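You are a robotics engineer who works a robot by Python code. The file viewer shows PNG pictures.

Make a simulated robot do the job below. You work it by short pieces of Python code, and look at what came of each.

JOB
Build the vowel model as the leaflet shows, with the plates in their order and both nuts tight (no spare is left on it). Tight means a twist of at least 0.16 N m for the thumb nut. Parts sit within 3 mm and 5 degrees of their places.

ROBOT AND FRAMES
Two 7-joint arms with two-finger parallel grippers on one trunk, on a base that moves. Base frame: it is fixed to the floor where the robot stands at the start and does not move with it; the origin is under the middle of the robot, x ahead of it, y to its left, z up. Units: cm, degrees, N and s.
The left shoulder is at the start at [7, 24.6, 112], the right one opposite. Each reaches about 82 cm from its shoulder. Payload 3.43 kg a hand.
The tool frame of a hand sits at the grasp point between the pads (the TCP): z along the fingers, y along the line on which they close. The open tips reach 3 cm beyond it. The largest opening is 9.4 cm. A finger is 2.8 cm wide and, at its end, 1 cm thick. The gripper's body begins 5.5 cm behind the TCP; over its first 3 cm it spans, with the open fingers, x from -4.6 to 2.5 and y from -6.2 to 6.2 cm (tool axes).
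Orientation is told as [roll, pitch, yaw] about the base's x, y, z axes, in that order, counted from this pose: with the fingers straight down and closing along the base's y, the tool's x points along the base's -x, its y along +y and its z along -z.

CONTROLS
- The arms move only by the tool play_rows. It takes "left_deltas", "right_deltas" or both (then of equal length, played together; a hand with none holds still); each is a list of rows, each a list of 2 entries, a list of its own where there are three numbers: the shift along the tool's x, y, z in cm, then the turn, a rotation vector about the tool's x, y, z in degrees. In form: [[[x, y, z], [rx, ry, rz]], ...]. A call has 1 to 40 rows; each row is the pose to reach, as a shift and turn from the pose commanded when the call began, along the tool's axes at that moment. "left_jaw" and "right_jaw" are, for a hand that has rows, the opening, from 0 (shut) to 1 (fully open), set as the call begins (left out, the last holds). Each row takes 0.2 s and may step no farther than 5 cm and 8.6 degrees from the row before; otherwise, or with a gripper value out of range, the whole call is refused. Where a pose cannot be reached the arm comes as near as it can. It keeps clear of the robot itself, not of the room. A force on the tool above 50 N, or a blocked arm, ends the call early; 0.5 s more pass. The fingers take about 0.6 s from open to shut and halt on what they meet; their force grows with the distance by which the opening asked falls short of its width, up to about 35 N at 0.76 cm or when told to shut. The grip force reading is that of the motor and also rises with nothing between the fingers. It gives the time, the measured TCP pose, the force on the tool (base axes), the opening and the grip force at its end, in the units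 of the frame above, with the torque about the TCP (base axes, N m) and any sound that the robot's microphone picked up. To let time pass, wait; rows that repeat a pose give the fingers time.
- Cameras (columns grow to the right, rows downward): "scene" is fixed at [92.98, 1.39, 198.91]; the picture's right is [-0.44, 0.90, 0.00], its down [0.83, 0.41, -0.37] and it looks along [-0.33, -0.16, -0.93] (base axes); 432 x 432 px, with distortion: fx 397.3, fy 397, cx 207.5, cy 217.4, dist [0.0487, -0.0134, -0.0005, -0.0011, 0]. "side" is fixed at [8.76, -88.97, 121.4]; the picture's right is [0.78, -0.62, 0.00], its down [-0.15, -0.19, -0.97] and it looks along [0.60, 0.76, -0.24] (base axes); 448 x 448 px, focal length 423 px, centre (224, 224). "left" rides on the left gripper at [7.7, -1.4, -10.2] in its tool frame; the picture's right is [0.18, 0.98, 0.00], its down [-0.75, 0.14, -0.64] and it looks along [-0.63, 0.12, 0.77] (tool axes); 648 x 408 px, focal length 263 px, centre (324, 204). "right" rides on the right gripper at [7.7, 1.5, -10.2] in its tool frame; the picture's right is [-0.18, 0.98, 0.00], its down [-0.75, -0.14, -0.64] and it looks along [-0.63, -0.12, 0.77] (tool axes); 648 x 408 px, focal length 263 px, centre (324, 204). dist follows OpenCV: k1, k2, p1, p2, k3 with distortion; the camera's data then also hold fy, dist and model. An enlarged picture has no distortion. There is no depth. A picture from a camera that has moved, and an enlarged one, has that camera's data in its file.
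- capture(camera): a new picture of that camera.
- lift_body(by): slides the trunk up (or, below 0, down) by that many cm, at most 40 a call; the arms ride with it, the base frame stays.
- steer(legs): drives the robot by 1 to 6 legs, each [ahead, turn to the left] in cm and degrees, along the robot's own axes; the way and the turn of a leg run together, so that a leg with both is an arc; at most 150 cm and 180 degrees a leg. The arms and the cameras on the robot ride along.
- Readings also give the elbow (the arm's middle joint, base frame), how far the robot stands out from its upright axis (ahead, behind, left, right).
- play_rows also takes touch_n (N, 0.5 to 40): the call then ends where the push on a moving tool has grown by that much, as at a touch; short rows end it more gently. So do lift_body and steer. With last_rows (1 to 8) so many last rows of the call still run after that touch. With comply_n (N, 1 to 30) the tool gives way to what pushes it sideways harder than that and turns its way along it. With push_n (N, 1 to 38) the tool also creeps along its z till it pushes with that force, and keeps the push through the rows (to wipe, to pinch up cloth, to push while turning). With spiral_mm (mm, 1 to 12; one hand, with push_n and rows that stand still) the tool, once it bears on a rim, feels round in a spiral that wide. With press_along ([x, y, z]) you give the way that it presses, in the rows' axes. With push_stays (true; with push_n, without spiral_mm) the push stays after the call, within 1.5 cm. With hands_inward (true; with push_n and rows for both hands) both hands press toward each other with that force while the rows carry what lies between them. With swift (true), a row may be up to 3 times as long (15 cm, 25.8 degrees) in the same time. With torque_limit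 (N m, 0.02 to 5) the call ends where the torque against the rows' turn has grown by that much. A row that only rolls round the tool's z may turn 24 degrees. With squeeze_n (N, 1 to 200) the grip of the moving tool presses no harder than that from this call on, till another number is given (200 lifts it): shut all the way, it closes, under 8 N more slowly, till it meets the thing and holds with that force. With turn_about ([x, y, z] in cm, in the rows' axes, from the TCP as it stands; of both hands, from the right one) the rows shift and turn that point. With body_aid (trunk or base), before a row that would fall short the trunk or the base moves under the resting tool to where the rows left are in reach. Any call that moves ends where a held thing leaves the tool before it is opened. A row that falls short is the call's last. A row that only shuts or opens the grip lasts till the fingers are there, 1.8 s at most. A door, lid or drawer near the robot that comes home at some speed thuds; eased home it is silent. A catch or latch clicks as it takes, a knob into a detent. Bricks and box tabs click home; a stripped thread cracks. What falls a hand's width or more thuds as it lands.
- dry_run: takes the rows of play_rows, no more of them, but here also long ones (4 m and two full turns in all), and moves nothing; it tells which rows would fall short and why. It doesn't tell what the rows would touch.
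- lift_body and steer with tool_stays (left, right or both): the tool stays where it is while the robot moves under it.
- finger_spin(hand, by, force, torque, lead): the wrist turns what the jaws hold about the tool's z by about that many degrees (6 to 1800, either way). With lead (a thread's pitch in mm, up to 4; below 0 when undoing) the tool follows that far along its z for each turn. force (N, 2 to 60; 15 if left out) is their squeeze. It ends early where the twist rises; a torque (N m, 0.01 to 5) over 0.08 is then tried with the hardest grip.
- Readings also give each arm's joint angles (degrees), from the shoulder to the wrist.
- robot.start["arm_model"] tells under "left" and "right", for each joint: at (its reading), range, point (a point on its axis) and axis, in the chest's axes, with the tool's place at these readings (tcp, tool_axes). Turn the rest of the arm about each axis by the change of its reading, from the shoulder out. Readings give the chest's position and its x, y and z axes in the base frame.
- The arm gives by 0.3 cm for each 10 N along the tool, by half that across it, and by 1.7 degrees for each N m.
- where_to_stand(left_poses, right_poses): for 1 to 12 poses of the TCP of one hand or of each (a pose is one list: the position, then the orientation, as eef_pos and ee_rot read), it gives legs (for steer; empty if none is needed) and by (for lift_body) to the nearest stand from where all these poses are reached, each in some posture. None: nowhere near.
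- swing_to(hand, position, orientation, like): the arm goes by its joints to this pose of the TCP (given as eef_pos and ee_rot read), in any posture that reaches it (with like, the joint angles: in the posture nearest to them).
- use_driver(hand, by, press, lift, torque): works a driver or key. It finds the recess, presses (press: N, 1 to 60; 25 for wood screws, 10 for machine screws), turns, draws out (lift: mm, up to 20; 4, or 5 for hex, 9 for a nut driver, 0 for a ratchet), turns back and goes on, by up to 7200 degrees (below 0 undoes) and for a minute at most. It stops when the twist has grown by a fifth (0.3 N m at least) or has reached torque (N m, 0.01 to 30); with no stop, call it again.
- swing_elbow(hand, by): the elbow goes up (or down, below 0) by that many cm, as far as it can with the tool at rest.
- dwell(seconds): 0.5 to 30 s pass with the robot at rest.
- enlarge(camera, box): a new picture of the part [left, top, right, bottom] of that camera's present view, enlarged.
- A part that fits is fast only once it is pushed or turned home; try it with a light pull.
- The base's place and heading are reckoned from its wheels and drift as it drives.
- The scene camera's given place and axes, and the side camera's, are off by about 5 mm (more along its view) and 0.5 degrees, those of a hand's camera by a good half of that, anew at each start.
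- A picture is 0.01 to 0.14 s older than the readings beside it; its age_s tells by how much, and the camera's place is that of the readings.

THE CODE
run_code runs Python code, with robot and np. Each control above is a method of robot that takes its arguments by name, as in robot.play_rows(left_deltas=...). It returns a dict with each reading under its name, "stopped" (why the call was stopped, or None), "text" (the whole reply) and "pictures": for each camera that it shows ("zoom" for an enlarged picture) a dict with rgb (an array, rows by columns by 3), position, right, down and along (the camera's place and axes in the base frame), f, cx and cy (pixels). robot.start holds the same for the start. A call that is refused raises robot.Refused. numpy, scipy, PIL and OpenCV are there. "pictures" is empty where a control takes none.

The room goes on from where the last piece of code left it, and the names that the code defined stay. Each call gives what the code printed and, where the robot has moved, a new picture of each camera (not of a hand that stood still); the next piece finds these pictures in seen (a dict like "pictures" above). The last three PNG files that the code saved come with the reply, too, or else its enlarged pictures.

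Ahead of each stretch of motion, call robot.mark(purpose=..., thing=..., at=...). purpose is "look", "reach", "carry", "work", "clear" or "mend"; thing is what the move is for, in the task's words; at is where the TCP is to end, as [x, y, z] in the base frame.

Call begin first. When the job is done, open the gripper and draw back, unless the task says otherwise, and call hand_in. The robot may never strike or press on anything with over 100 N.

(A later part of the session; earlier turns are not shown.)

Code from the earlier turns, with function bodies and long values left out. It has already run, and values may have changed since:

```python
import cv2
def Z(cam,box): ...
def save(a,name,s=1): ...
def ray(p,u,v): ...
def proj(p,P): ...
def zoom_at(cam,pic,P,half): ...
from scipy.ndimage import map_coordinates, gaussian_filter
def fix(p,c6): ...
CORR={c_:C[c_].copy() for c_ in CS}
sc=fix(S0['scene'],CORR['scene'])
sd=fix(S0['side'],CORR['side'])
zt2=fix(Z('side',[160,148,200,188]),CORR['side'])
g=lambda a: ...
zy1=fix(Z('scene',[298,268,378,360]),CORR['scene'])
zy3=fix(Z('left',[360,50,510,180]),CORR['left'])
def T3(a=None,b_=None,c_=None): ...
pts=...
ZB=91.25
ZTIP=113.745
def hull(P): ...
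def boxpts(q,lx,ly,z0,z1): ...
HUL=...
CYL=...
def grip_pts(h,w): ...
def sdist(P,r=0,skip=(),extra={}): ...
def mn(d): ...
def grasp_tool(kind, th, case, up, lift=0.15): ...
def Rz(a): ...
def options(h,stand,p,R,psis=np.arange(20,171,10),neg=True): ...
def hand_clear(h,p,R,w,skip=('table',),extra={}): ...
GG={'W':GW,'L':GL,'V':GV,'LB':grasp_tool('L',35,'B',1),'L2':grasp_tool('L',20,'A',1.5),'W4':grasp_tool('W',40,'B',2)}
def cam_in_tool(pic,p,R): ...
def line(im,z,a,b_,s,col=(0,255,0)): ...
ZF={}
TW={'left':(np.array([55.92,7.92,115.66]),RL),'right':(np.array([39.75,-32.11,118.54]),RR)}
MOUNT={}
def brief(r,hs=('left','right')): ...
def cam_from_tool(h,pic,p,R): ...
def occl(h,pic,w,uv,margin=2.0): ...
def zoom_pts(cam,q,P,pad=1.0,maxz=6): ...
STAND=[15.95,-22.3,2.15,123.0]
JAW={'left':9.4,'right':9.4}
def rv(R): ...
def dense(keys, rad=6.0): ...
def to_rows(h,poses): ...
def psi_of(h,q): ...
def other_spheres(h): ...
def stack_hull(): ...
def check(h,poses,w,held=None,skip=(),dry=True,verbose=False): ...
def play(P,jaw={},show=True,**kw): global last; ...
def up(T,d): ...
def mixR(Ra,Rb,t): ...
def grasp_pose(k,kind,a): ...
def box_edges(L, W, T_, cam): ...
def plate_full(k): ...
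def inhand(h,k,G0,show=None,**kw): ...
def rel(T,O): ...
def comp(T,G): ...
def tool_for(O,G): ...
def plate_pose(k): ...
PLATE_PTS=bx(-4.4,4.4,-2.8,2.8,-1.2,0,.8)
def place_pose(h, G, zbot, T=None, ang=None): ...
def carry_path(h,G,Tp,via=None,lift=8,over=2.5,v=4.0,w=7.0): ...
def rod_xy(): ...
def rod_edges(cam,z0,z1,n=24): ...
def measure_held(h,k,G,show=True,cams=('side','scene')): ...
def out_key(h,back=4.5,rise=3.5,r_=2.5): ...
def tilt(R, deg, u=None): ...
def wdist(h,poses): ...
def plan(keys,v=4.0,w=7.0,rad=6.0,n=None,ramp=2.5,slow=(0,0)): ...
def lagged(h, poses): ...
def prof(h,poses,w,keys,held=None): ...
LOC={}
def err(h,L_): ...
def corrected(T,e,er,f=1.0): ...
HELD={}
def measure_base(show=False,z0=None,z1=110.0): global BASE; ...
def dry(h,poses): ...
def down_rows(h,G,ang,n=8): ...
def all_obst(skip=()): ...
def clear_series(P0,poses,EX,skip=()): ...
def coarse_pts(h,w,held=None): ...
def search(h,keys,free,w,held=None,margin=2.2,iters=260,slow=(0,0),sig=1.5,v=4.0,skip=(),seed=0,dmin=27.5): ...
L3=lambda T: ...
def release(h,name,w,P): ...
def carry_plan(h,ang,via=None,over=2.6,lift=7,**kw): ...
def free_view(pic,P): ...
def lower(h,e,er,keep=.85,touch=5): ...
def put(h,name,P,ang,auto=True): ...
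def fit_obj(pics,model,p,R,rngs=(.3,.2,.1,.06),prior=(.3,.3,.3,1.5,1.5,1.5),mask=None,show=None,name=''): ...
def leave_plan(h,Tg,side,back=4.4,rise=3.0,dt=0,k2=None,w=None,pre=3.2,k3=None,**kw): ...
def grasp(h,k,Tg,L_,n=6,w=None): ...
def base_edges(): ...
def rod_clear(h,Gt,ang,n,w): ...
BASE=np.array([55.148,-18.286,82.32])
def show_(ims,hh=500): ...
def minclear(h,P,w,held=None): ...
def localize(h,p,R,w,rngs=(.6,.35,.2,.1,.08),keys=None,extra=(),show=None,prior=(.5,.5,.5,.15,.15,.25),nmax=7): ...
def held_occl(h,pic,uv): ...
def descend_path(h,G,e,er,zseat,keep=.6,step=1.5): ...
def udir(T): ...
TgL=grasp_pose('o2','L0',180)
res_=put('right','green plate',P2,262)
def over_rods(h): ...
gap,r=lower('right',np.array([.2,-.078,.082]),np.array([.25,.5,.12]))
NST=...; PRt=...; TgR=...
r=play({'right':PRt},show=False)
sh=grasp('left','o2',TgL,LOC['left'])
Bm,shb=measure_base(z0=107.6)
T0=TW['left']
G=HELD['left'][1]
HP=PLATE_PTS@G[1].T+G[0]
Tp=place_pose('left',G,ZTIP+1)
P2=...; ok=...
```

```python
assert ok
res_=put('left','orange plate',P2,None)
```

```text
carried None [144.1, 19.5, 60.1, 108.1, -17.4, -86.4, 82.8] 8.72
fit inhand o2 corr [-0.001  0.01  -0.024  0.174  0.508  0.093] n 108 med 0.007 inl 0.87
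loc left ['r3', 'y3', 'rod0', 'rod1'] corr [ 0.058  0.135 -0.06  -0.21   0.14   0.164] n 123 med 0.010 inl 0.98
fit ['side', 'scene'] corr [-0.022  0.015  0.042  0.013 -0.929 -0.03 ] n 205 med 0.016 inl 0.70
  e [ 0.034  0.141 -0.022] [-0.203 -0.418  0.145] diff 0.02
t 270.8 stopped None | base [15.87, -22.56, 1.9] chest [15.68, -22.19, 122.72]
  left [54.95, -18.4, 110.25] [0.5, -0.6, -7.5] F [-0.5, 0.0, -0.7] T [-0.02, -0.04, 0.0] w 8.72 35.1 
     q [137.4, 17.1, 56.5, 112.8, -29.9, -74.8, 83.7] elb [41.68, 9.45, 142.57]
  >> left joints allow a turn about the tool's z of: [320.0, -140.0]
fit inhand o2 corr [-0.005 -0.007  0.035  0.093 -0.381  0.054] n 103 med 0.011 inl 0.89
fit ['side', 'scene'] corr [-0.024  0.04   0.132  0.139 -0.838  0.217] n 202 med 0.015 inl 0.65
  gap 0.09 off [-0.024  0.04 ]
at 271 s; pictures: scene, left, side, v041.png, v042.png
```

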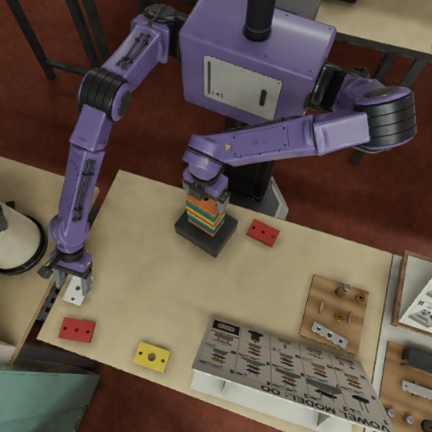

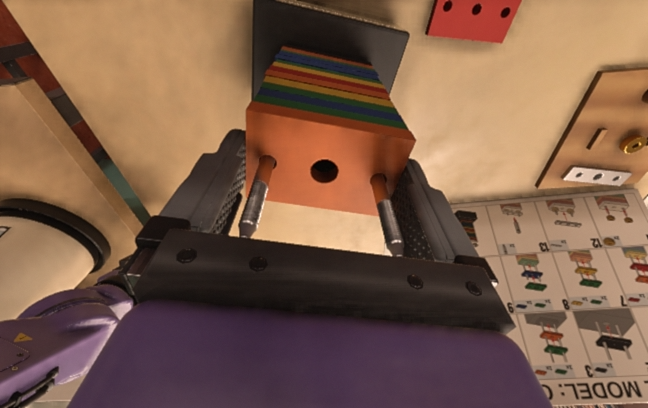

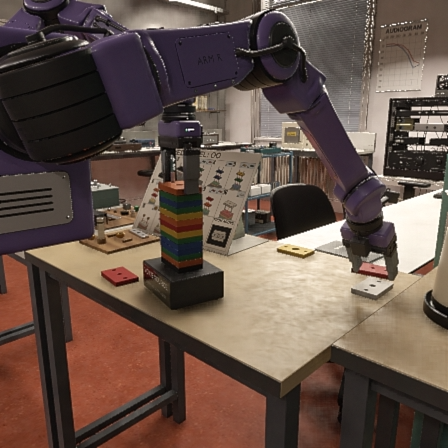

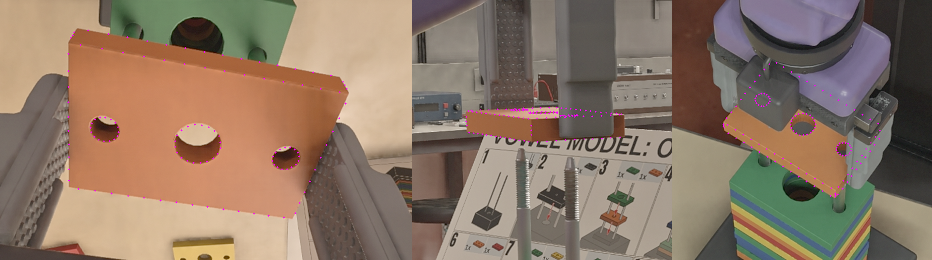

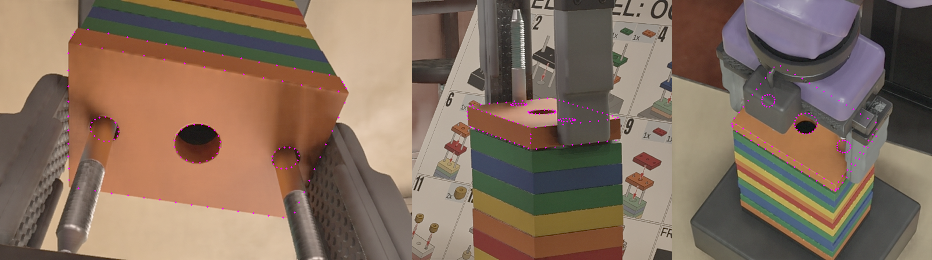

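```python
NST=14
TgL=grasp_pose('r3','L0',180);T0=TW['left'];k1=out_key('left',4.0,3.0,1.5)
PLf=search('left',[T0,k1,(np.array([51,-3,111.]),mixR(T0[1],TgL[1],.7),6),(*up(TgL,[.3,0,7.5]),3),up(TgL,3.2)],[1,2],9.4,slow=(6,0),iters=400,dmin=27.8)
check('left',PLf,9.4,skip=('table',),dry=False);ok=dry('left',PLf+[TgL]);print(ok,[L3(a) for a in PLf[::2]]);d=minclear('left',PLf,9.4)
print(hand_clear('left',*TgL,9.4,extra=stack_hull()))
if ok:
    release('left','orange plate',9.4,PLf)
    robot.mark(purpose='reach',thing='red plate',at=L3(TgL))
    r=play({'left':PLf},show=False);brief(r,['left'])
    LOC['left']=localize('left',*TW['left'],9.4)
    sh=grasp('left','r3',TgL,LOC['left'])
    T0=TW['left'];G=HELD['left'][1];HP=PLATE_PTS@G[1].T+G[0];Tp=place_pose('left',G,ZTIP+1)
    for vp in([53,-3,119],[56,-3,116]):
        P2=search('left',[T0,(*up(T0,6),3),(np.array(vp,float),mixR(T0[1],Tp[1],.6),9),(Tp[0]+[0,3,3.0],Tp[1],3),Tp],[2],8.8,held=HP,margin=2.8,dmin=28)
        ok=dry('left',P2+down_rows('left',G,None,n=4))
        if ok: break
    check('left',P2,8.8,held=HP,skip=('table',),dry=False);d=minclear('left',P2,8.8,HP);show_(sh,260)
```

```text
search pen 1.10 rows 16 wd 28..40
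   stack [0.1, 0.1, 0.1, 1.0, 2.3, 3.7, 3.8, 2.7, 2.4, 2.6, 4.3, 5.3, 4.9, 4.5, 4.5, 4.5]
   rodR [1.2, 1.2, 1.2, 1.3, 1.8, 3.0, 4.1, 4.9, 7.2, 10.3, 12.9, 14.0, 13.7, 13.5, 13.5, 13.5]
   rodL [1.0, 1.0, 1.0, 1.0, 1.6, 3.0, 5.2, 4.6, 4.7, 5.6, 7.5, 8.5, 8.4, 8.3, 8.4, 8.4]
check left 16 rows; hand (0.1, 'stack', 1) held None arm (9.43, 'easel', 11, 130) other 15.0 psi 136 -> 130 [126  38  27 135 -82 -52  93]
True [[55.0, -18.4, 110.2], [53.2, -18.2, 112.2], [50.5, -17.8, 115.1], [49.5, -12.0, 114.5], [49.9, -4.7, 111.8], [49.6, -1.0, 105.6], [48.9, -2.0, 97.9], [48.4, -2.3, 91.8]]
{'base': 1.4, 'table': 3.7, 'stack': 0.1, 'p_r3': 2.5, 'rodR': 1.2, 'rodL': 1.0}
(1.44, 'base')
t 275.0 stopped None | base [15.87, -22.56, 1.9] chest [15.64, -22.17, 122.86]
  left [48.14, -2.25, 91.55] [0.0, 0.1, -1.7] F [0.4, 1.0, -0.5] T [0.0, 0.0, -0.01] w 9.42 0.0 
     q [120.8, 44.9, 32.7, 135.2, -82.7, -59.5, 94.4] elb [40.66, 22.96, 131.76]
  >> left joints allow a turn about the tool's z of: [270.0, -80.0]
loc left ['r3', 'r2', 'w'] corr [0.041 0.162 0.124 0.098 0.11  0.119] n 132 med 0.011 inl 0.90
grip 8.74 34.8 [0.0, -0.3, -0.1]
fit inhand r3 corr [-0.034 -0.017 -0.066 -0.11   0.574  0.158] n 108 med 0.010 inl 0.94
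  in hand [-0.034 -0.017  1.934]
search pen 3.62 rows 16 wd 28..41
   rodR [13.6, 13.6, 13.6, 13.9, 14.7, 15.7, 16.7, 17.7, 17.4, 15.1, 12.0, 8.5, 5.5, 3.3, 1.8, 1.2]
   rodL [8.6, 8.6, 8.6, 8.8, 9.3, 10.0, 10.9, 11.8, 11.4, 9.2, 5.9, 3.2, 2.8, 3.0, 1.8, 1.2]
check left 16 rows; hand (1.38, 'rodR', 15) held (1.01, 'rodL', 15) arm (6.81, 'easel', 3, 120) other 14.4 psi 123 -> 120 [130  25  74 109 -26 -98  96]
{'base': 1.6, 'table': -0.0, 'rodR': 1.2, 'rodL': 1.2}
at 278 s; pictures: scene, left, side, v043.png
```

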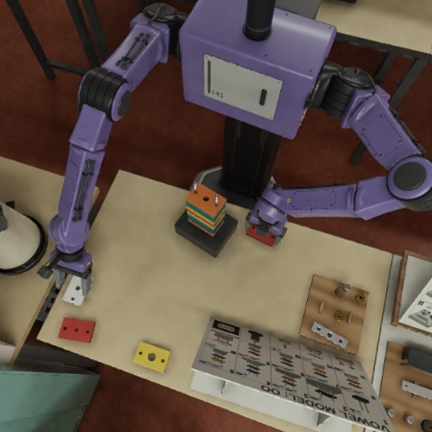

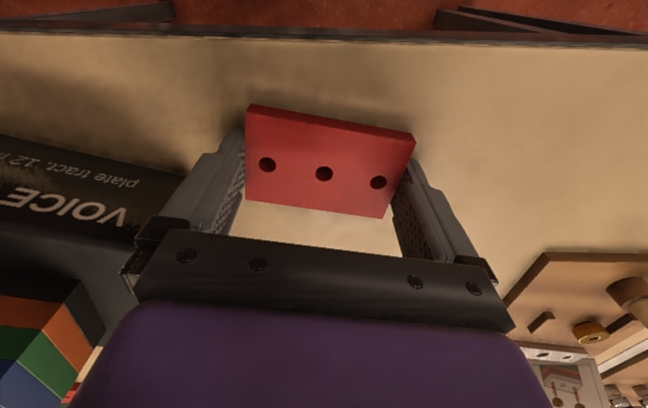

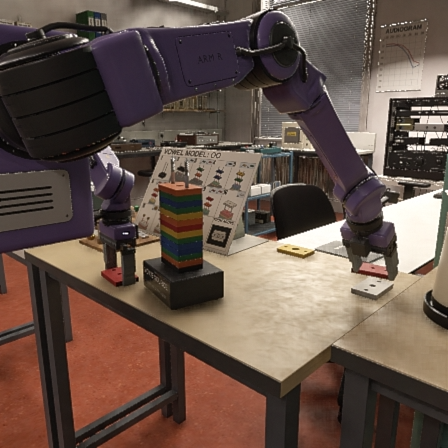

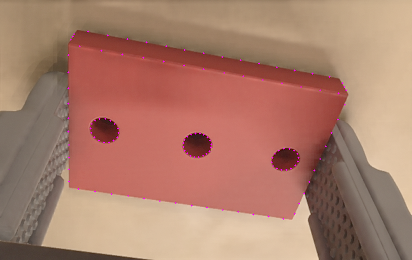

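```python
assert ok
res_=put('left','red plate',P2,None)
for nm,a in dict(ribA1=((553,407),(395,512),(768,404)),ribA2=((531,515),None,(727,532)),ribB1=((289,321),(572,573),(446,394)),ribB2=((266,426),(680,551),(418,516))).items(): print(nm,T3(*a))
zz=zt2;zs_=np.arange(110.5,113.0,.005)
for j,c_ in enumerate(rod_xy()):
    d=c_-zz['position'][:2];d/=np.linalg.norm(d);nn=np.array([d[1],-d[0]])
    uv=proj(zz,np.c_[np.tile(c_+nn*.3-d*.2,(len(zs_),1)),zs_])-.5
    pr=map_coordinates(zz['rgb'].astype(float).mean(2),[uv[:,1],uv[:,0]],order=1);pr-=gaussian_filter(pr,30)
    ps=np.arange(.09,.2,.0005);pw=[abs((pr*np.exp(2j*np.pi*zs_/p)).sum()) for p in ps];print('pitch',ps[np.argmax(pw)])
```

```text
carried None [145.2, 18.9, 59.1, 108.3, -16.7, -85.2, 81.3] 8.74
fit inhand r3 corr [ 0.001  0.006 -0.031 -0.065  0.374 -0.017] n 108 med 0.009 inl 0.89
loc left ['y3', 'rod0', 'rod1'] corr [-0.167 -0.058  0.055 -0.027  0.073 -0.135] n 49 med 0.005 inl 1.00
fit ['side', 'scene'] corr [ 0.181  0.119  0.057 -0.166 -0.411 -0.204] n 203 med 0.017 inl 0.74
  e [-0.006  0.047  0.107] [-0.126 -0.173 -0.257] diff 0.11
t 285.4 stopped None | base [15.87, -22.56, 1.9] chest [15.65, -22.19, 122.69]
  left [54.96, -18.17, 111.1] [0.0, -0.9, -7.4] F [-0.5, 1.2, 0.7] T [-0.03, 0.05, -0.01] w 8.74 34.8 
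     q [140.2, 16.8, 55.3, 112.9, -27.4, -73.7, 81.5] elb [41.16, 9.5, 143.75]
  >> left joints allow a turn about the tool's z of: [320.0, -140.0]
fit inhand r3 corr [-0.017  0.001  0.042  0.245 -0.286  0.104] n 107 med 0.014 inl 0.82
fit ['side', 'scene'] corr [ 0.027  0.093 -0.038  0.085 -0.876 -0.059] n 208 med 0.018 inl 0.65
  gap -0.06 off [0.027 0.093]
ribA1 (array([59.328, 28.733, 86.635]), [0.04708238012291144, 0.08934706398559454, 0.10376107337436816])
ribA2 (array([62.55 , 29.292, 86.538]), [0.06647424195944716, 0.0664742419594584])
ribB1 (array([60.437, 20.889, 86.652]), [0.007674771083399715, 0.025650682467600126, 0.018887950683031576])
ribB2 (array([63.594, 21.398, 86.513]), [0.02429079158616805, 0.007813413984683973, 0.020922289314534503])
pitch 0.12450000000000003
pitch 0.12450000000000003
at 285 s; pictures: scene, left, side, v044.png, v045.png
```

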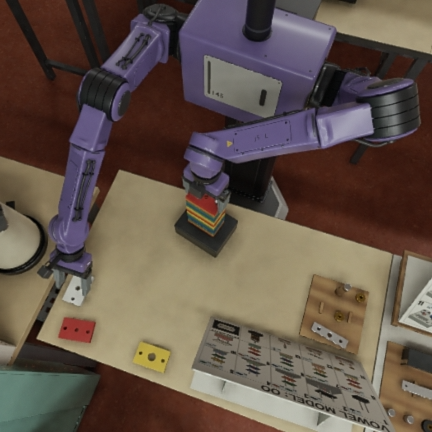

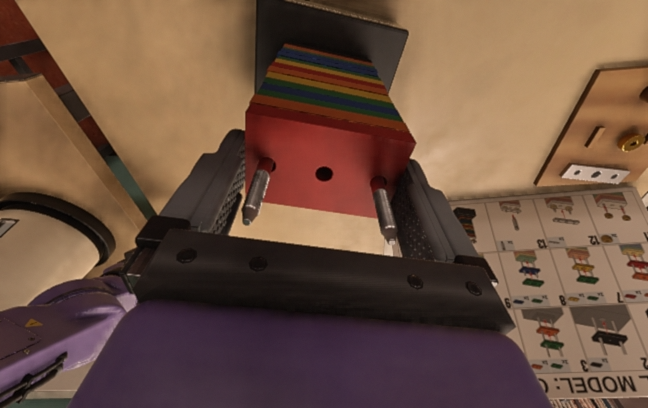

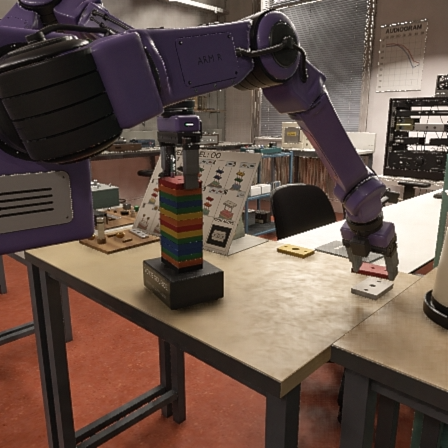

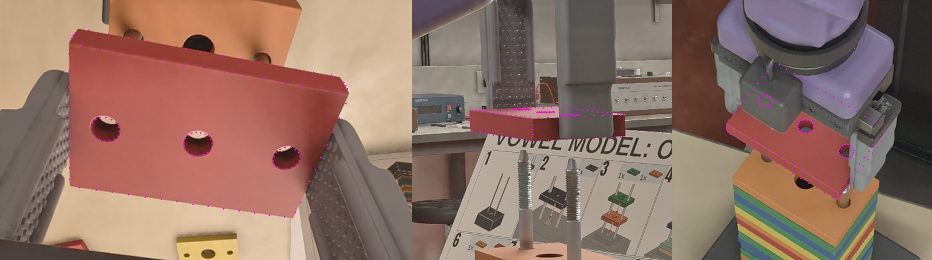

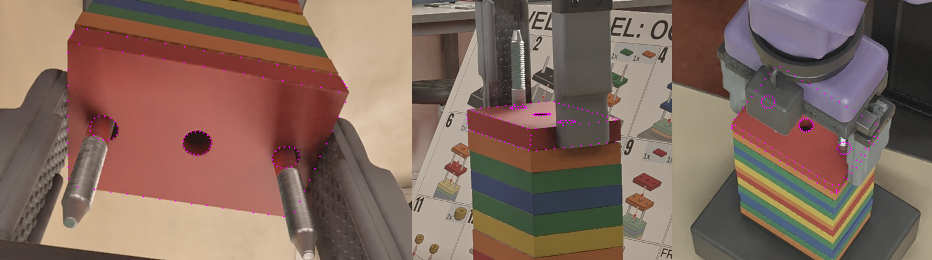

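```python
NST=15
NUT={'nut1':np.array([54.549,29.884,87.33]),'nut2':np.array([62.225,26.315,87.33])}
HUL['ribA']=hull(boxpts([60.95,29.0,9.5],3.5,.65,85.8,86.62));HUL['ribB']=hull(boxpts([62.0,21.14,9.5],3.5,.65,85.8,86.62))
BAR=np.array([67.955,25.605,86.42]);HUL['bar']=hull(boxpts(BAR,9.9,2.36,85.8,86.73))
def vert(p,side): return np.array(p,float),Rz(side)@np.diag([1.,-1,-1])
for nm,sides in(('nut2',range(70,131,15)),('nut1',range(160,291,15))):
    for sd_ in sides:
        T=vert([*NUT[nm][:2],89.35],sd_);o=[a for a in options('left',STAND,*T,np.arange(90,151,30)) if a[1][0]>0]
        Fg,Bd=grip_pts('left',3.8);d=sdist(np.vstack([Fg,Bd])@T[1].T+T[0],0,('table','tray',nm))
        print(nm,sd_,{k:round(v,1) for k,v in d.items() if v<3},[(int(a[0]),int(a[1][6]),round(float(a[2][0]),1)) for a in o])
```

```text
nut2 70 {'ribA': -0.1, 'ribB': 2.1, 'bar': 1.4, 'mic': 1.6} [(90, -71, 3.5), (120, -80, 3.7), (150, -98, 7.8)]
nut2 85 {'ribA': 0.5, 'ribB': 2.7, 'bar': 1.6, 'mic': 1.5} [(90, -56, 3.5), (120, -65, 3.7), (150, -83, 7.8)]
nut2 100 {'ribA': 1.1, 'bar': 1.4, 'mic': 1.8} [(90, -41, 3.5), (120, -50, 3.7), (150, -68, 7.8)]
nut2 115 {'easel': 2.8, 'ribA': 0.7, 'ribB': 2.6, 'bar': 1.4, 'mic': 1.7} [(90, -26, 3.5), (120, -35, 3.7), (150, -53, 7.8)]
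nut2 130 {'ribA': 0.4, 'ribB': 2.1, 'bar': 1.5, 'mic': 1.5} [(90, -11, 3.5), (120, -20, 3.7), (150, -38, 7.8)]
nut1 160 {'easel': 2.4, 'ribA': 2.6, 'mic': 1.0} [(90, 14, 2.8), (120, 6, 3.3), (150, -11, 3.8)]
nut1 175 {'easel': 2.6, 'mic': 1.0} [(90, 29, 2.8), (120, 21, 3.3), (150, 3, 3.8)]
nut1 190 {'easel': 2.9, 'ribA': 2.9, 'mic': 1.3} [(90, 44, 2.8), (120, 36, 3.3), (150, 18, 3.8)]
nut1 205 {'easel': 2.4, 'ribA': 2.3, 'mic': 1.0} [(90, 59, 2.8), (120, 51, 3.3), (150, 33, 3.8)]
nut1 220 {'easel': 2.4, 'ribA': 1.7, 'mic': 1.0} [(90, 74, 2.8), (120, 66, 3.3), (150, 48, 3.8)]
nut1 235 {'easel': 2.7, 'ribA': 1.4, 'mic': 1.5} [(90, 89, 2.8), (120, 81, 3.3), (150, 63, 3.8)]
nut1 250 {'ribA': 1.4, 'mic': 2.0} [(90, 104, 2.8), (120, 96, 3.3), (150, 78, 3.8)]
nut1 265 {'ribA': 1.6, 'mic': 2.4} [(90, 119, 2.8), (120, 111, 3.3), (150, 93, 3.8)]
nut1 280 {'ribA': 1.5, 'mic': 2.6} [(90, 134, 2.8), (120, 126, 3.3), (150, 108, 3.8)]
at 285 s; pictures: none, as the robot has not moved
```

```python
TgN=vert([*NUT['nut2'][:2],89.35],100);T0=TW['left']
Tm=up(T0,6.3)
PA=plan([T0,Tm],v=2.5);_sv=TW['left'];TW['left']=Tm
PB=search('left',[Tm,(Tm[0]+[1.5,10,1.0],mixR(T0[1],TgN[1],.2),6),(np.array([63,22,104.]),mixR(T0[1],TgN[1],.9),8),(*up(TgN,9),3),up(TgN,3.0)],[1,2],6.5,margin=2.5,dmin=29)
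check('left',PB,3.8,skip=('table',),dry=False);d=minclear('left',PB,3.8);d0=minclear('left',PB[:7],9.4)
TW['left']=_sv;assert dry('left',PA+PB+[TgN]) and d.get('mic',9)>1.5 and d0.get('rodL',9)>.9
release('left','red plate',9.4,PA)
r=play({'left':PA},show=False)
robot.mark(purpose='reach',thing='thumb nut',at=L3(TgN))
r=play({'left':PB},jaw={'left':3.8},show=False);brief(r,['left'])
robot.mark(purpose='reach',thing='white plate',at=L3(TgR))
LOC['right']=localize('right',*TW['right'],JAW['right'],prior=(.5,.5,.5,.1,.1,.2))
sh=grasp('right','w',TgR,LOC['right'])
P2,ok=carry_plan('right',262,margin=3.0);show_(sh,260)
```

```text
search pen 1.10 rows 17 wd 39..48
   rodR [0.6, 0.8, 2.0, 5.3, 8.9, 12.4, 15.7, 19.1, 22.5, 25.8, 29.4, 33.1, 36.7, 39.8, 42.0, 42.9, 43.1]
   rodL [0.6, 0.8, 2.0, 2.0, 3.0, 6.1, 9.4, 12.7, 16.2, 19.4, 23.0, 26.7, 30.3, 33.5, 35.6, 36.5, 36.7]
check left 17 rows; hand (0.73, 'rodL', 0) held None arm (5.82, 'easel', 16, 140) other 15.5 psi 138 -> 140 [133  53   7  91 -43 -56 -60]
{'tray': 3.7, 'ribA': 3.0, 'ribB': 3.3, 'bar': 2.9, 'rodR': 0.6, 'rodL': 0.6, 'mic': 2.6, 'nut2': 2.4}
{'rodR': 0.9, 'rodL': 1.3}
t 291.0 stopped None | base [15.87, -22.56, 1.9] chest [15.61, -22.18, 122.64]
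  left [61.97, 26.25, 92.57] [0.2, 0.1, -80.3] F [0.1, -1.2, 0.1] T [0.0, -0.03, 0.0] w 3.81 0.1 
     q [111.3, 73.3, 46.1, 91.6, -62.1, -78.6, -45.1] elb [31.08, 30.2, 124.36]
  >> left joints allow a turn about the tool's z of: [130.0, -300.0]
loc right ['w', 'r2'] corr [ 0.034 -0.025  0.119  0.079 -0.033  0.228] n 171 med 0.010 inl 0.95
grip 5.55 35.0 [-0.3, -0.2, 0.8]
fit inhand w corr [-0.043 -0.04  -0.002 -0.709  0.22  -0.442] n 85 med 0.008 inl 0.95
  in hand [-0.51  -0.04   2.382]
search pen 0.00 rows 18 wd 37..56
   rodR [29.5, 29.5, 29.2, 28.1, 26.6, 24.9, 23.4, 22.3, 20.8, 19.2, 16.5, 13.5, 10.1, 6.8, 4.2, 3.2, 2.0, 1.2]
   rodL [33.1, 33.1, 32.8, 31.8, 30.4, 28.9, 27.6, 26.4, 24.8, 22.7, 19.8, 16.4, 12.8, 8.8, 5.3, 3.2, 2.0, 1.2]
check right 18 rows; hand (3.68, 'rodL', 17) held (1.01, 'rodL', 17) arm (6.33, 'lamp', 0, 150) other 32.0 psi -174 -> 150 [159  19  44 118 158  43 -49]
at 294 s; pictures: scene, right, left, side, v046.png
```

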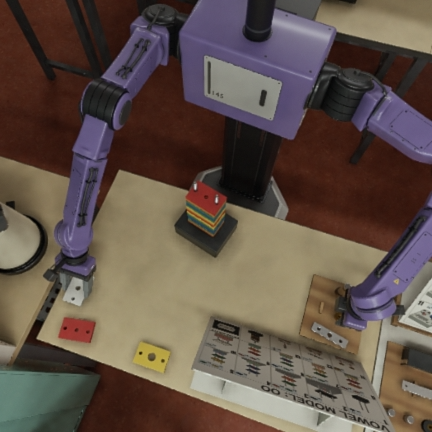

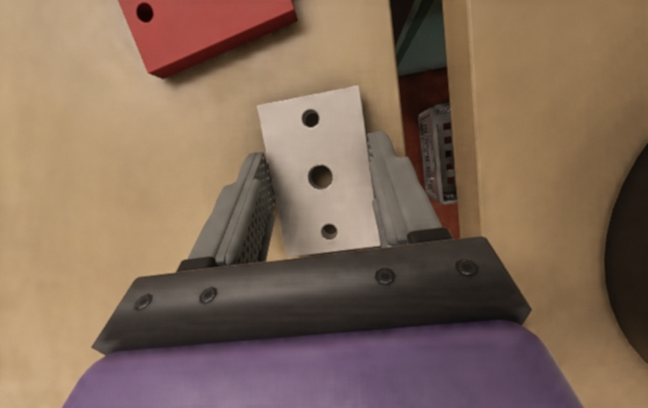

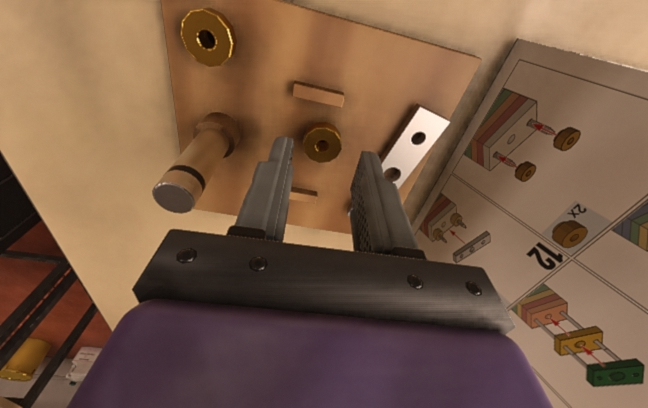

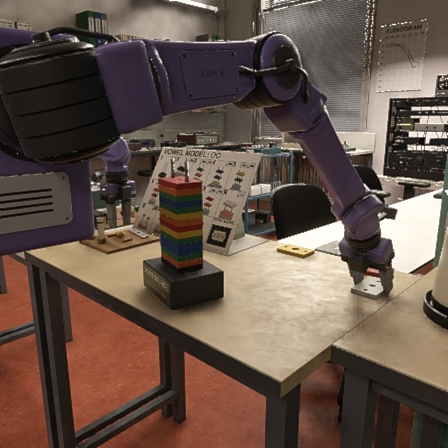

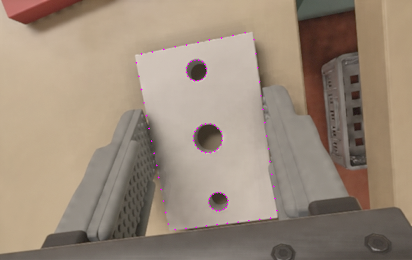

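```python
assert ok
res_=put('right','white plate',P2,262)
```

```text
carried None [166.9, 9.4, 35.8, 117.9, 23.5, -43.8, 134.7] 5.55
fit inhand w corr [ 0.005  0.017 -0.011  0.006 -0.378  0.202] n 84 med 0.008 inl 0.92
loc right ['y3', 'r2'] corr [ 0.136 -0.053 -0.017  0.018  0.073  0.   ] n 163 med 0.007 inl 1.00
fit ['side', 'scene'] corr [0.201 0.089 0.181 0.306 0.838 0.03 ] n 238 med 0.015 inl 0.70
  e [0.313 0.029 0.146] [0.202 0.576 0.018] diff 0.14
NOT LOWERED
at 298 s; pictures: scene, right, side, v047.png
```

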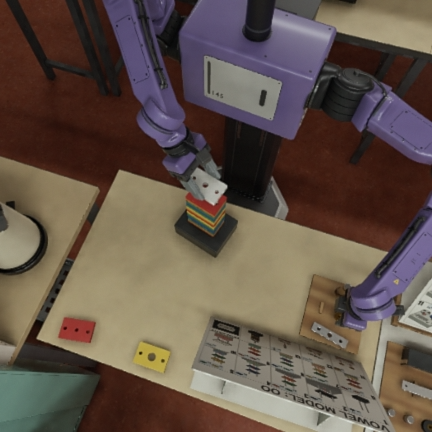

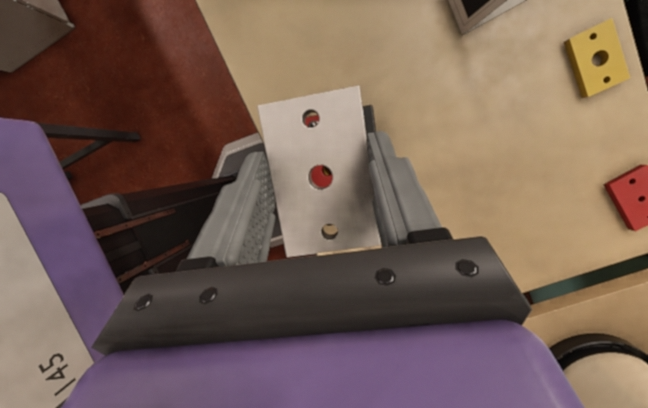

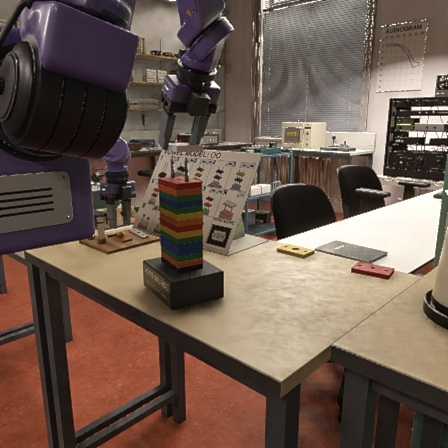

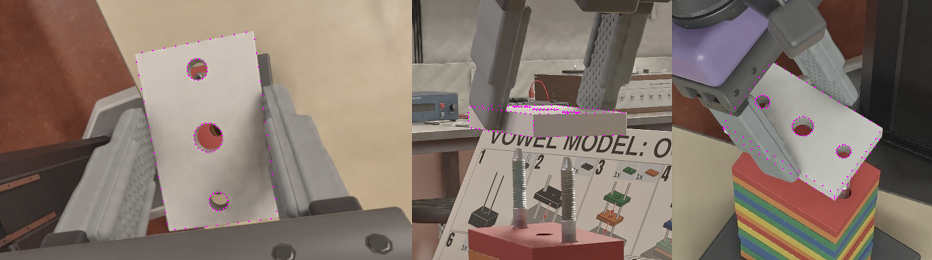

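```python
gap,r=lower('right',np.array([.33,.035,.16]),put.e[1],keep=.95)
if abs(gap)<.25:
    NST=16;T0=TW['right'];k1=out_key('right',7.0,2.5,3)
    Tk=(np.array([62,-44,114.]),T0[1])
    PRt=search('right',[T0,k1,Tk],[1],6.8,slow=(6,0));ok=dry('right',PRt);d=minclear('right',PRt,6.8)
    if ok:
        release('right','white plate',6.8,PRt)
        robot.mark(purpose='clear',thing='white plate',at=L3(Tk))
        r=play({'right':PRt},show=False);brief(r,['right'])
        SMALL=False
        show_([g(zoom_at('side',sd,[*BASE[:2],102],13)['rgb']),g(zoom_at('side',sd,[*BASE[:2],111],5)['rgb']),Z('left',[250,80,400,200])['rgb']],500)
```

```text
t 301.2 stopped None | base [15.87, -22.56, 1.9] chest [15.67, -22.25, 122.79]
  right [54.64, -19.07, 112.63] [-0.2, 30.3, -97.7] F [1.1, -0.1, -0.1] T [0.02, -0.04, -0.07] w 5.55 34.9 
     q [160.9, 8.3, 35.4, 122.7, 20.8, -31.2, 126.3] elb [35.53, -48.58, 149.45]
  >> right joints allow a turn about the tool's z of: [70.0, -360.0]
fit inhand w corr [-0.02  -0.007  0.018 -0.768  0.447 -0.242] n 82 med 0.010 inl 0.80
fit ['side', 'scene'] corr [-0.047  0.039  0.009  0.504  0.592  0.287] n 232 med 0.014 inl 0.75
  gap -0.01 off [-0.047  0.039]
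search pen 0.12 rows 13 wd 35..38
   stack [0.2, 0.3, 0.5, 1.2, 2.7, 4.3, 4.5, 4.3, 4.9, 7.9, 11.2, 14.4, 16.3]
   rodR [2.7, 2.8, 2.9, 2.6, 2.2, 2.0, 2.4, 3.3, 5.8, 9.0, 12.5, 15.9, 18.2]
{'stack': 0.2, 'rodR': 2.0, 'rodL': 3.0}
t 304.8 stopped None | base [15.87, -22.56, 1.9] chest [15.56, -22.16, 122.82]
  right [61.87, -44.25, 114.17] [-0.4, 30.1, -97.8] F [-0.8, 0.1, -1.0] T [0.05, 0.0, 0.01] w 6.85 0.1 
     q [167.9, 34.4, 3.0, 115.1, 10.3, -58.7, 113.5] elb [31.91, -62.84, 145.62]
  >> right joints allow a turn about the tool's z of: [90.0, -330.0]
at 305 s; pictures: scene, right, side, v048.png, v049.png
```

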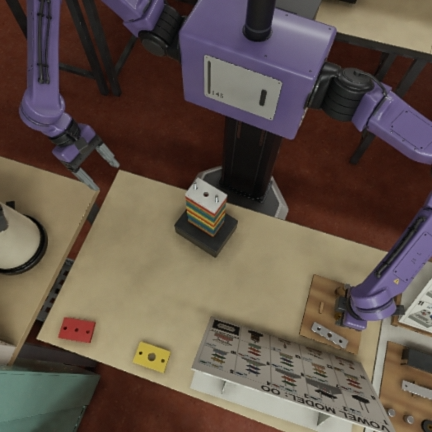

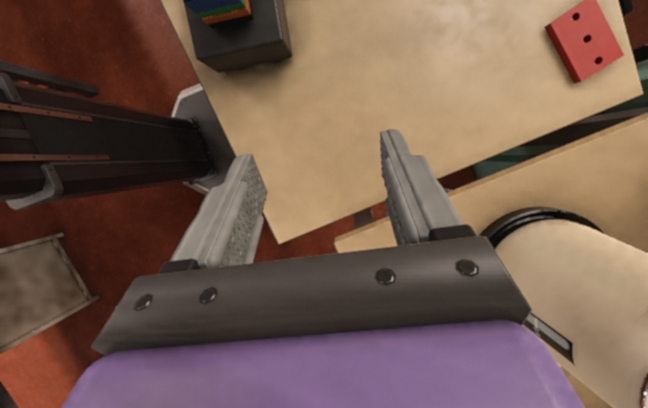

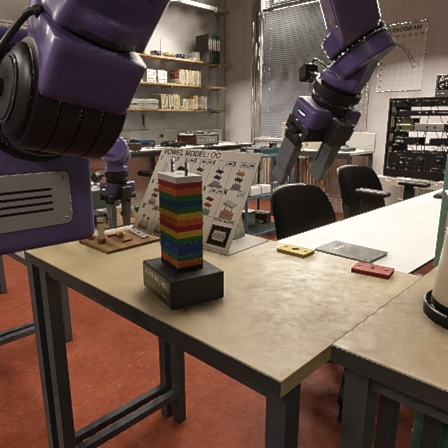

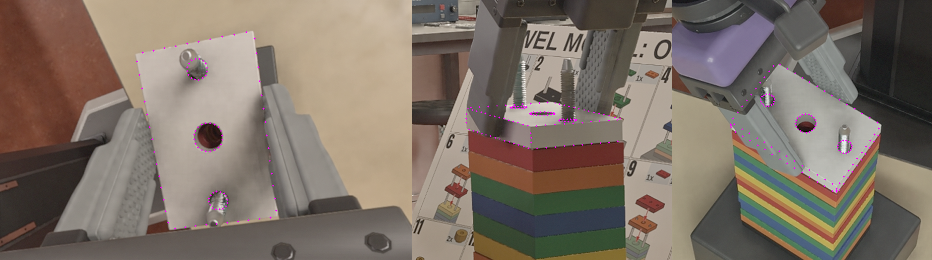

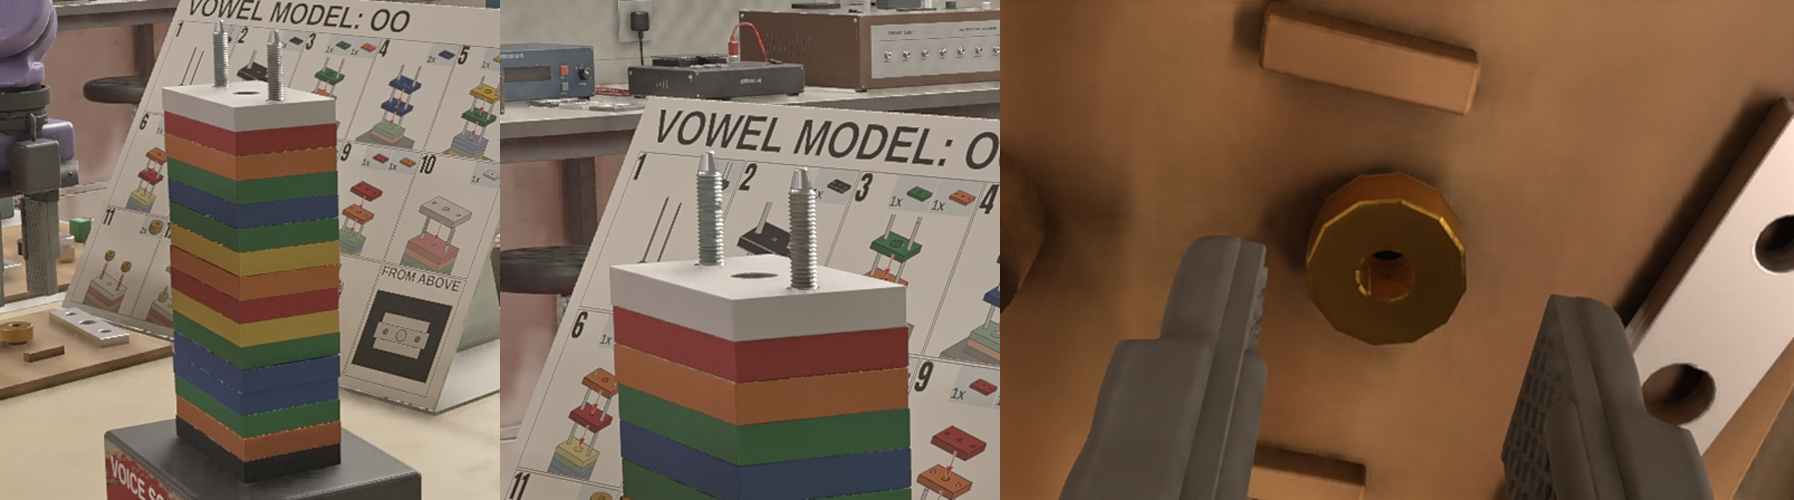

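```python
SMALL=False
ZF2={-1:Z('left',[255,125,335,215]),1:Z('left',[325,135,405,225])}
ims=[]
for sg in(-1,1):
    zq=cam_from_tool('left',ZF2[sg],np.zeros(3),np.eye(3));im=cv2.resize(g(zq['rgb'])[:,124:524],None,fx=2,fy=2,interpolation=cv2.INTER_CUBIC)
    for P in([1.4,sg*1.945,3],[-1.4,sg*1.945,3]):
        u=(proj(zq,P)[0]-[124,0])*2;print(sg,P,u+[800*(sg>0),0]);cv2.drawMarker(im,tuple(np.round(u).astype(int)),(0,255,0),cv2.MARKER_CROSS,9,1)
    ims.append(im)
save(np.hstack(ims),'fing.png')
for sg,uv in((-1,(479/1.3,333/1.3)),(1,((1105-842)/1.3,286/1.3))):
    o_,d_=ray(cam_from_tool('left',ZF['left',sg],np.zeros(3),np.eye(3)),*uv);print(sg,o_+d_*(3-o_[2])/d_[2])
```

```text
-1 [1.4, -1.945, 3] [396.559 105.655]
-1 [-1.4, -1.945, 3] [350.881 478.73 ]
1 [1.4, 1.945, 3] [1175.661  120.196]
1 [-1.4, 1.945, 3] [1066.61   472.179]
-1 [-1.51  -4.793  3.   ]
1 [-1.485  4.768  3.   ]
at 305 s; pictures: fing.png
```

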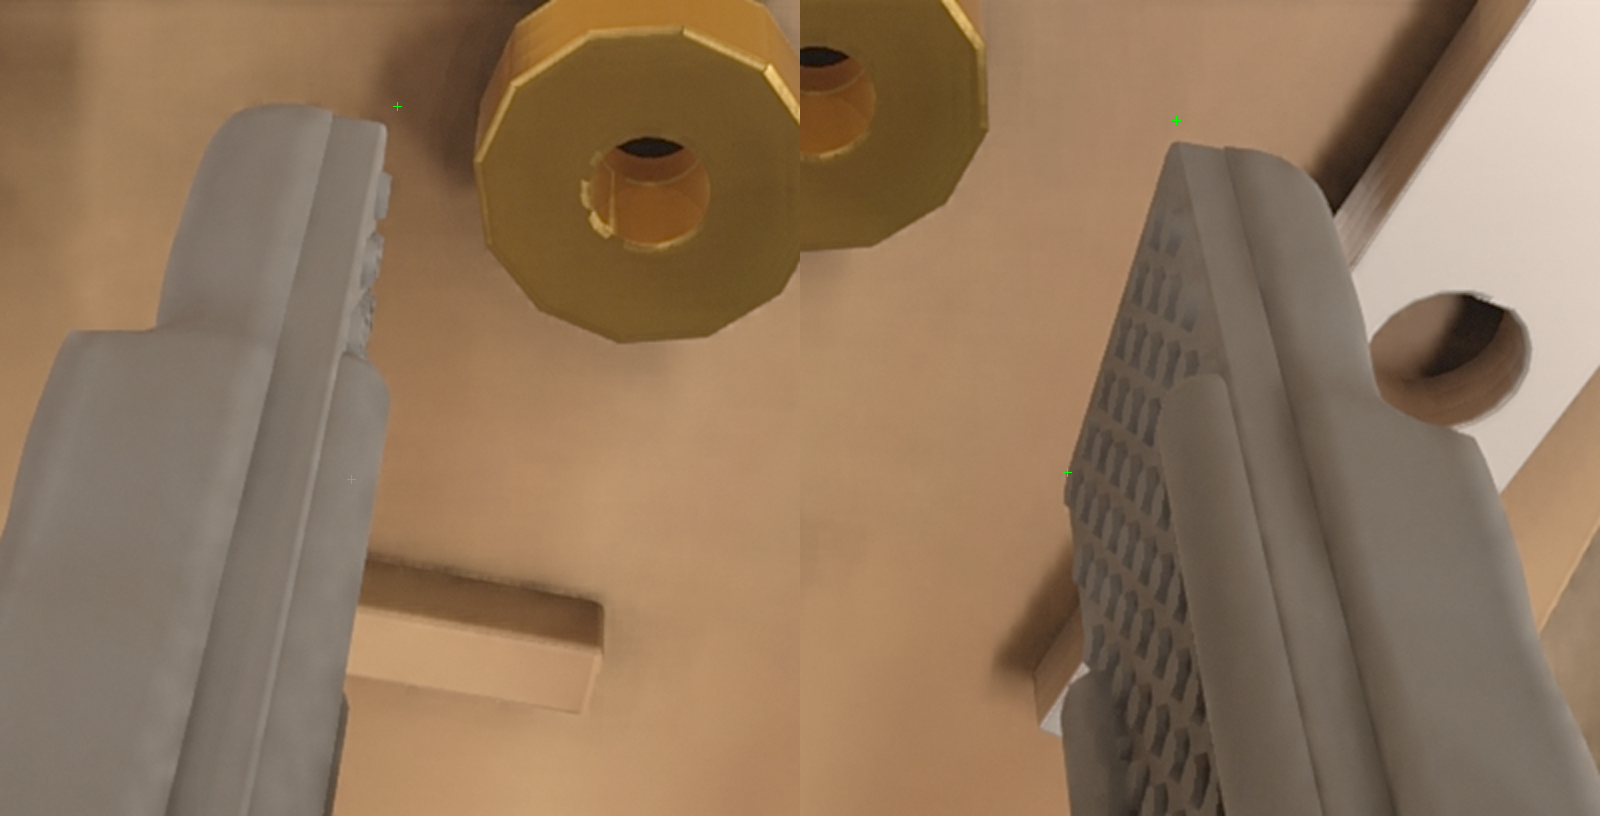

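```python
MOUNT['left']=(MOUNT['left'][0]+[0.12,0,0],MOUNT['left'][1])
def circ(c_,r,n,z=0.):
    a=np.arange(n)*2*np.pi/n;return np.c_[c_[0]+r*np.cos(a),c_[1]+r*np.sin(a),np.full(n,z)],np.c_[-np.sin(a),np.cos(a),np.zeros(n)]
def cat(L_): return np.vstack([a[0] for a in L_]),np.vstack([a[1] for a in L_])
def seg(a,b_,n):
    a=np.array(a,float);b_=np.array(b_,float);t=np.linspace(.1,.9,n)[:,None];return a+(b_-a)*t,np.tile((b_-a)/np.linalg.norm(b_-a),(n,1))
NR=1.32;NH=.41
def nut_model(cam):
    V=[[NR*np.cos(a),NR*np.sin(a),0] for a in np.arange(13)*np.pi/6]
    return cat([seg(V[i],V[i+1],3) for i in range(12)]+[circ((0,0),NH,16)])
BD=dict(L=9.93,W=2.36,d=.95,c=1.3)
def bar_model(cam):
    L_,W_=BD['L']/2,BD['W']/2
    return cat([seg((-L_,s*W_,0),(L_,s*W_,0),16) for s in(-1,1)]+[seg((s*L_,-W_,0),(s*L_,W_,0),6) for s in(-1,1)]+[circ((s*3.195,0),BD['d']/2,14) for s in(-1,1)]+[circ((0,0),BD['c']/2,16)])
sh=[]
OBAR=fit_obj([zy1,zy3],bar_model,np.array([*BAR[:2],86.735]),Rz(BAR[2]),prior=(.1,.1,.03,.01,.01,1),rngs=(.12,.08),show=sh,name='bar')
ONUT={}
for nm in NUT:
    best=None
    for a in(0,7.5,15,22.5):
        import io,contextlib
        with contextlib.redirect_stdout(io.StringIO()): O=fit_obj([zy1,zy3],nut_model,NUT[nm],Rz(a),prior=(.05,.05,.02,.01,.01,10),rngs=(.1,.06))
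        if best is None or fit_obj.q[0]<best[0]: best=(fit_obj.q[0],O)
    ONUT[nm]=best[1];print(nm,best[0],best[1][0],rv(best[1][1]))
def wmodel(nm,model,O,cam=None):
    P,T=model(np.zeros(3));return (nm,P@O[1].T+O[0],T@O[1].T)
def tray_extra():
    return [wmodel('bar',bar_model,OBAR)]*('bar' in HUL)+[wmodel(nm,nut_model,ONUT[nm]) for nm in NUT if nm in CYL]+[('tray',*cat([seg(pts['tr2'][0],[*pts['tr3'][0][:2],85.86],20),seg(pts['tr1'][0],pts['tr2'][0],20)]))]
sh2=[];LOC['left']=localize('left',*TW['left'],JAW['left'],keys=[],extra=tray_extra(),rngs=(.4,.25,.12,.08),show=sh2)
z=cam_from_tool('left',Z('left',[150,0,470,200]),*LOC['left'][:2]);im=g(z['rgb']).copy();im=cv2.resize(im,None,fx=2,fy=2)
for nm,P,T in tray_extra():
    for u in proj(z,P)*2: cv2.circle(im,tuple(np.round(u).astype(int)),1,(255,0,255),-1)
show_([im],700)
```

```text
fit bar corr [ 0.028  0.018  0.002  0.    -0.     0.163] n 167 med 0.013 inl 0.78
nut1 0.01033168856266031 [54.563 29.916 87.306] [-0.001 -0.    12.128]
nut2 0.013931920914900957 [62.237 26.349 87.317] [-0.     0.    10.333]
loc left ['bar', 'nut1', 'nut2', 'tray'] corr [ 0.161 -0.075  0.149  0.048  0.041 -0.105] n 180 med 0.017 inl 0.69
at 305 s; pictures: v050.png
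```

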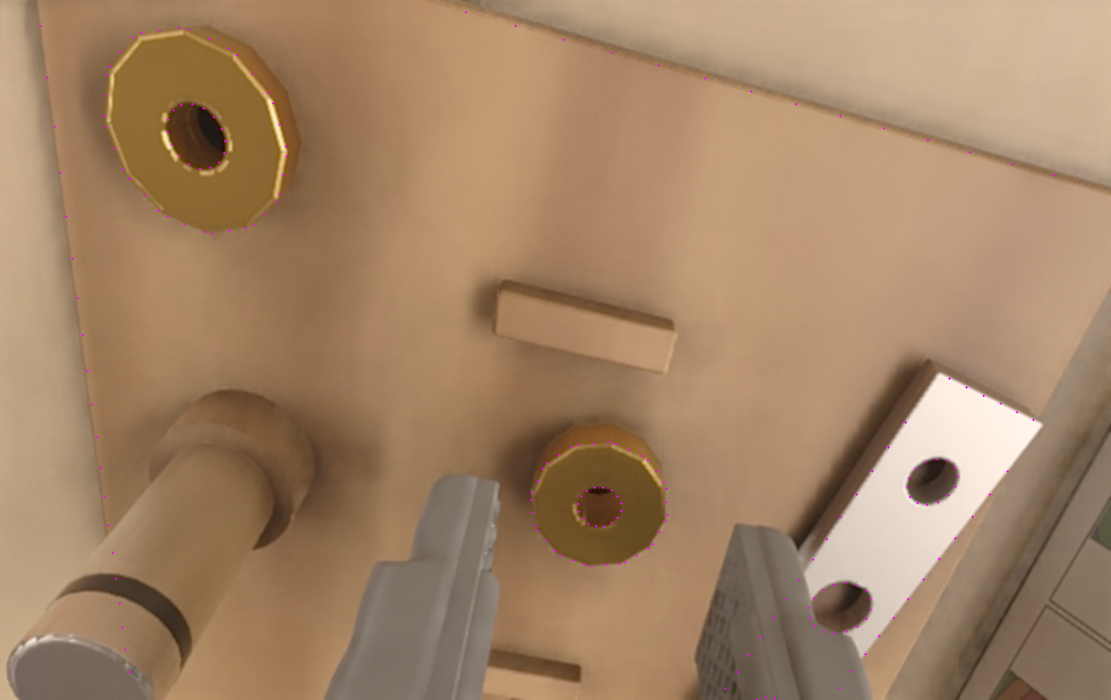

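```python
def finger_overlay(h,T,cam,half=4.0,w=None,extra=()):
    w=w or JAW[h];z=fix(zoom_at(cam,{'side':sd,'scene':sc}[cam],T[0]+T[1][:,2]*2.5,half),CORR[cam]);zq=cam_in_tool(z,*T)
    uv=proj(zq,[0,0,2.5])[0];pc=z['f']/np.linalg.norm(zq['position']);r_=int(min(half*pc,z['rgb'].shape[0]/2));s=700/(2*r_)
    im=cv2.resize(g(z['rgb']),None,fx=s,fy=s,interpolation=cv2.INTER_CUBIC)
    for sg in(-1,1):
        for y in(sg*(w/2+.05),sg*(w/2+1.0)):
            line(im,zq,(1.4,y,3),(-1.4,y,3),s)
            for x_ in(-1.4,1.4): line(im,zq,(x_,y,3),(x_,y,2),s)
    for P in extra:
        for u in proj(z,P)*s: cv2.circle(im,tuple(np.round(u).astype(int)),1,(255,0,255),-1)
    x0,y0=np.clip((uv*s-350).astype(int),0,np.array(im.shape[1::-1])-700);print('px/cm',pc*s);return im[y0:y0+700,x0:x0+700]
def nut_in_hand(h,G0,prior=(.3,.3,.03,.01,.01,10),show=None,rngs=(.25,.12,.06)):
    full=robot.capture(camera=h)['pictures'][h];q=cam_from_tool(h,full,np.zeros(3),np.eye(3))
    z=cam_from_tool(h,zoom_pts(h,q,nut_model(0)[0]@G0[1].T+G0[0],1.0),np.zeros(3),np.eye(3))
    return fit_obj([z],nut_model,*G0,prior=prior,rngs=rngs,mask=lambda i,q,uv:occl(h,q,JAW[h]+.15,uv,margin=.5),show=show,name='nut')
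sh=[];G0=rel(LOC['left'][:2],ONUT['nut2']);G=nut_in_hand('left',G0,show=sh);print(G0[0],G[0])
show_([finger_overlay('left',LOC['left'][:2],'side',5,extra=[wmodel('n',nut_model,ONUT['nut2'])[1]])]+sh,600)
```

```text
fit nut corr [-0.049  0.003  0.051  0.     0.     2.724] n 52 med 0.016 inl 0.88
[ 0.128 -0.126  5.181] [ 0.079 -0.123  5.232]
px/cm 70.05311031977955
at 305 s; pictures: v051.png
```

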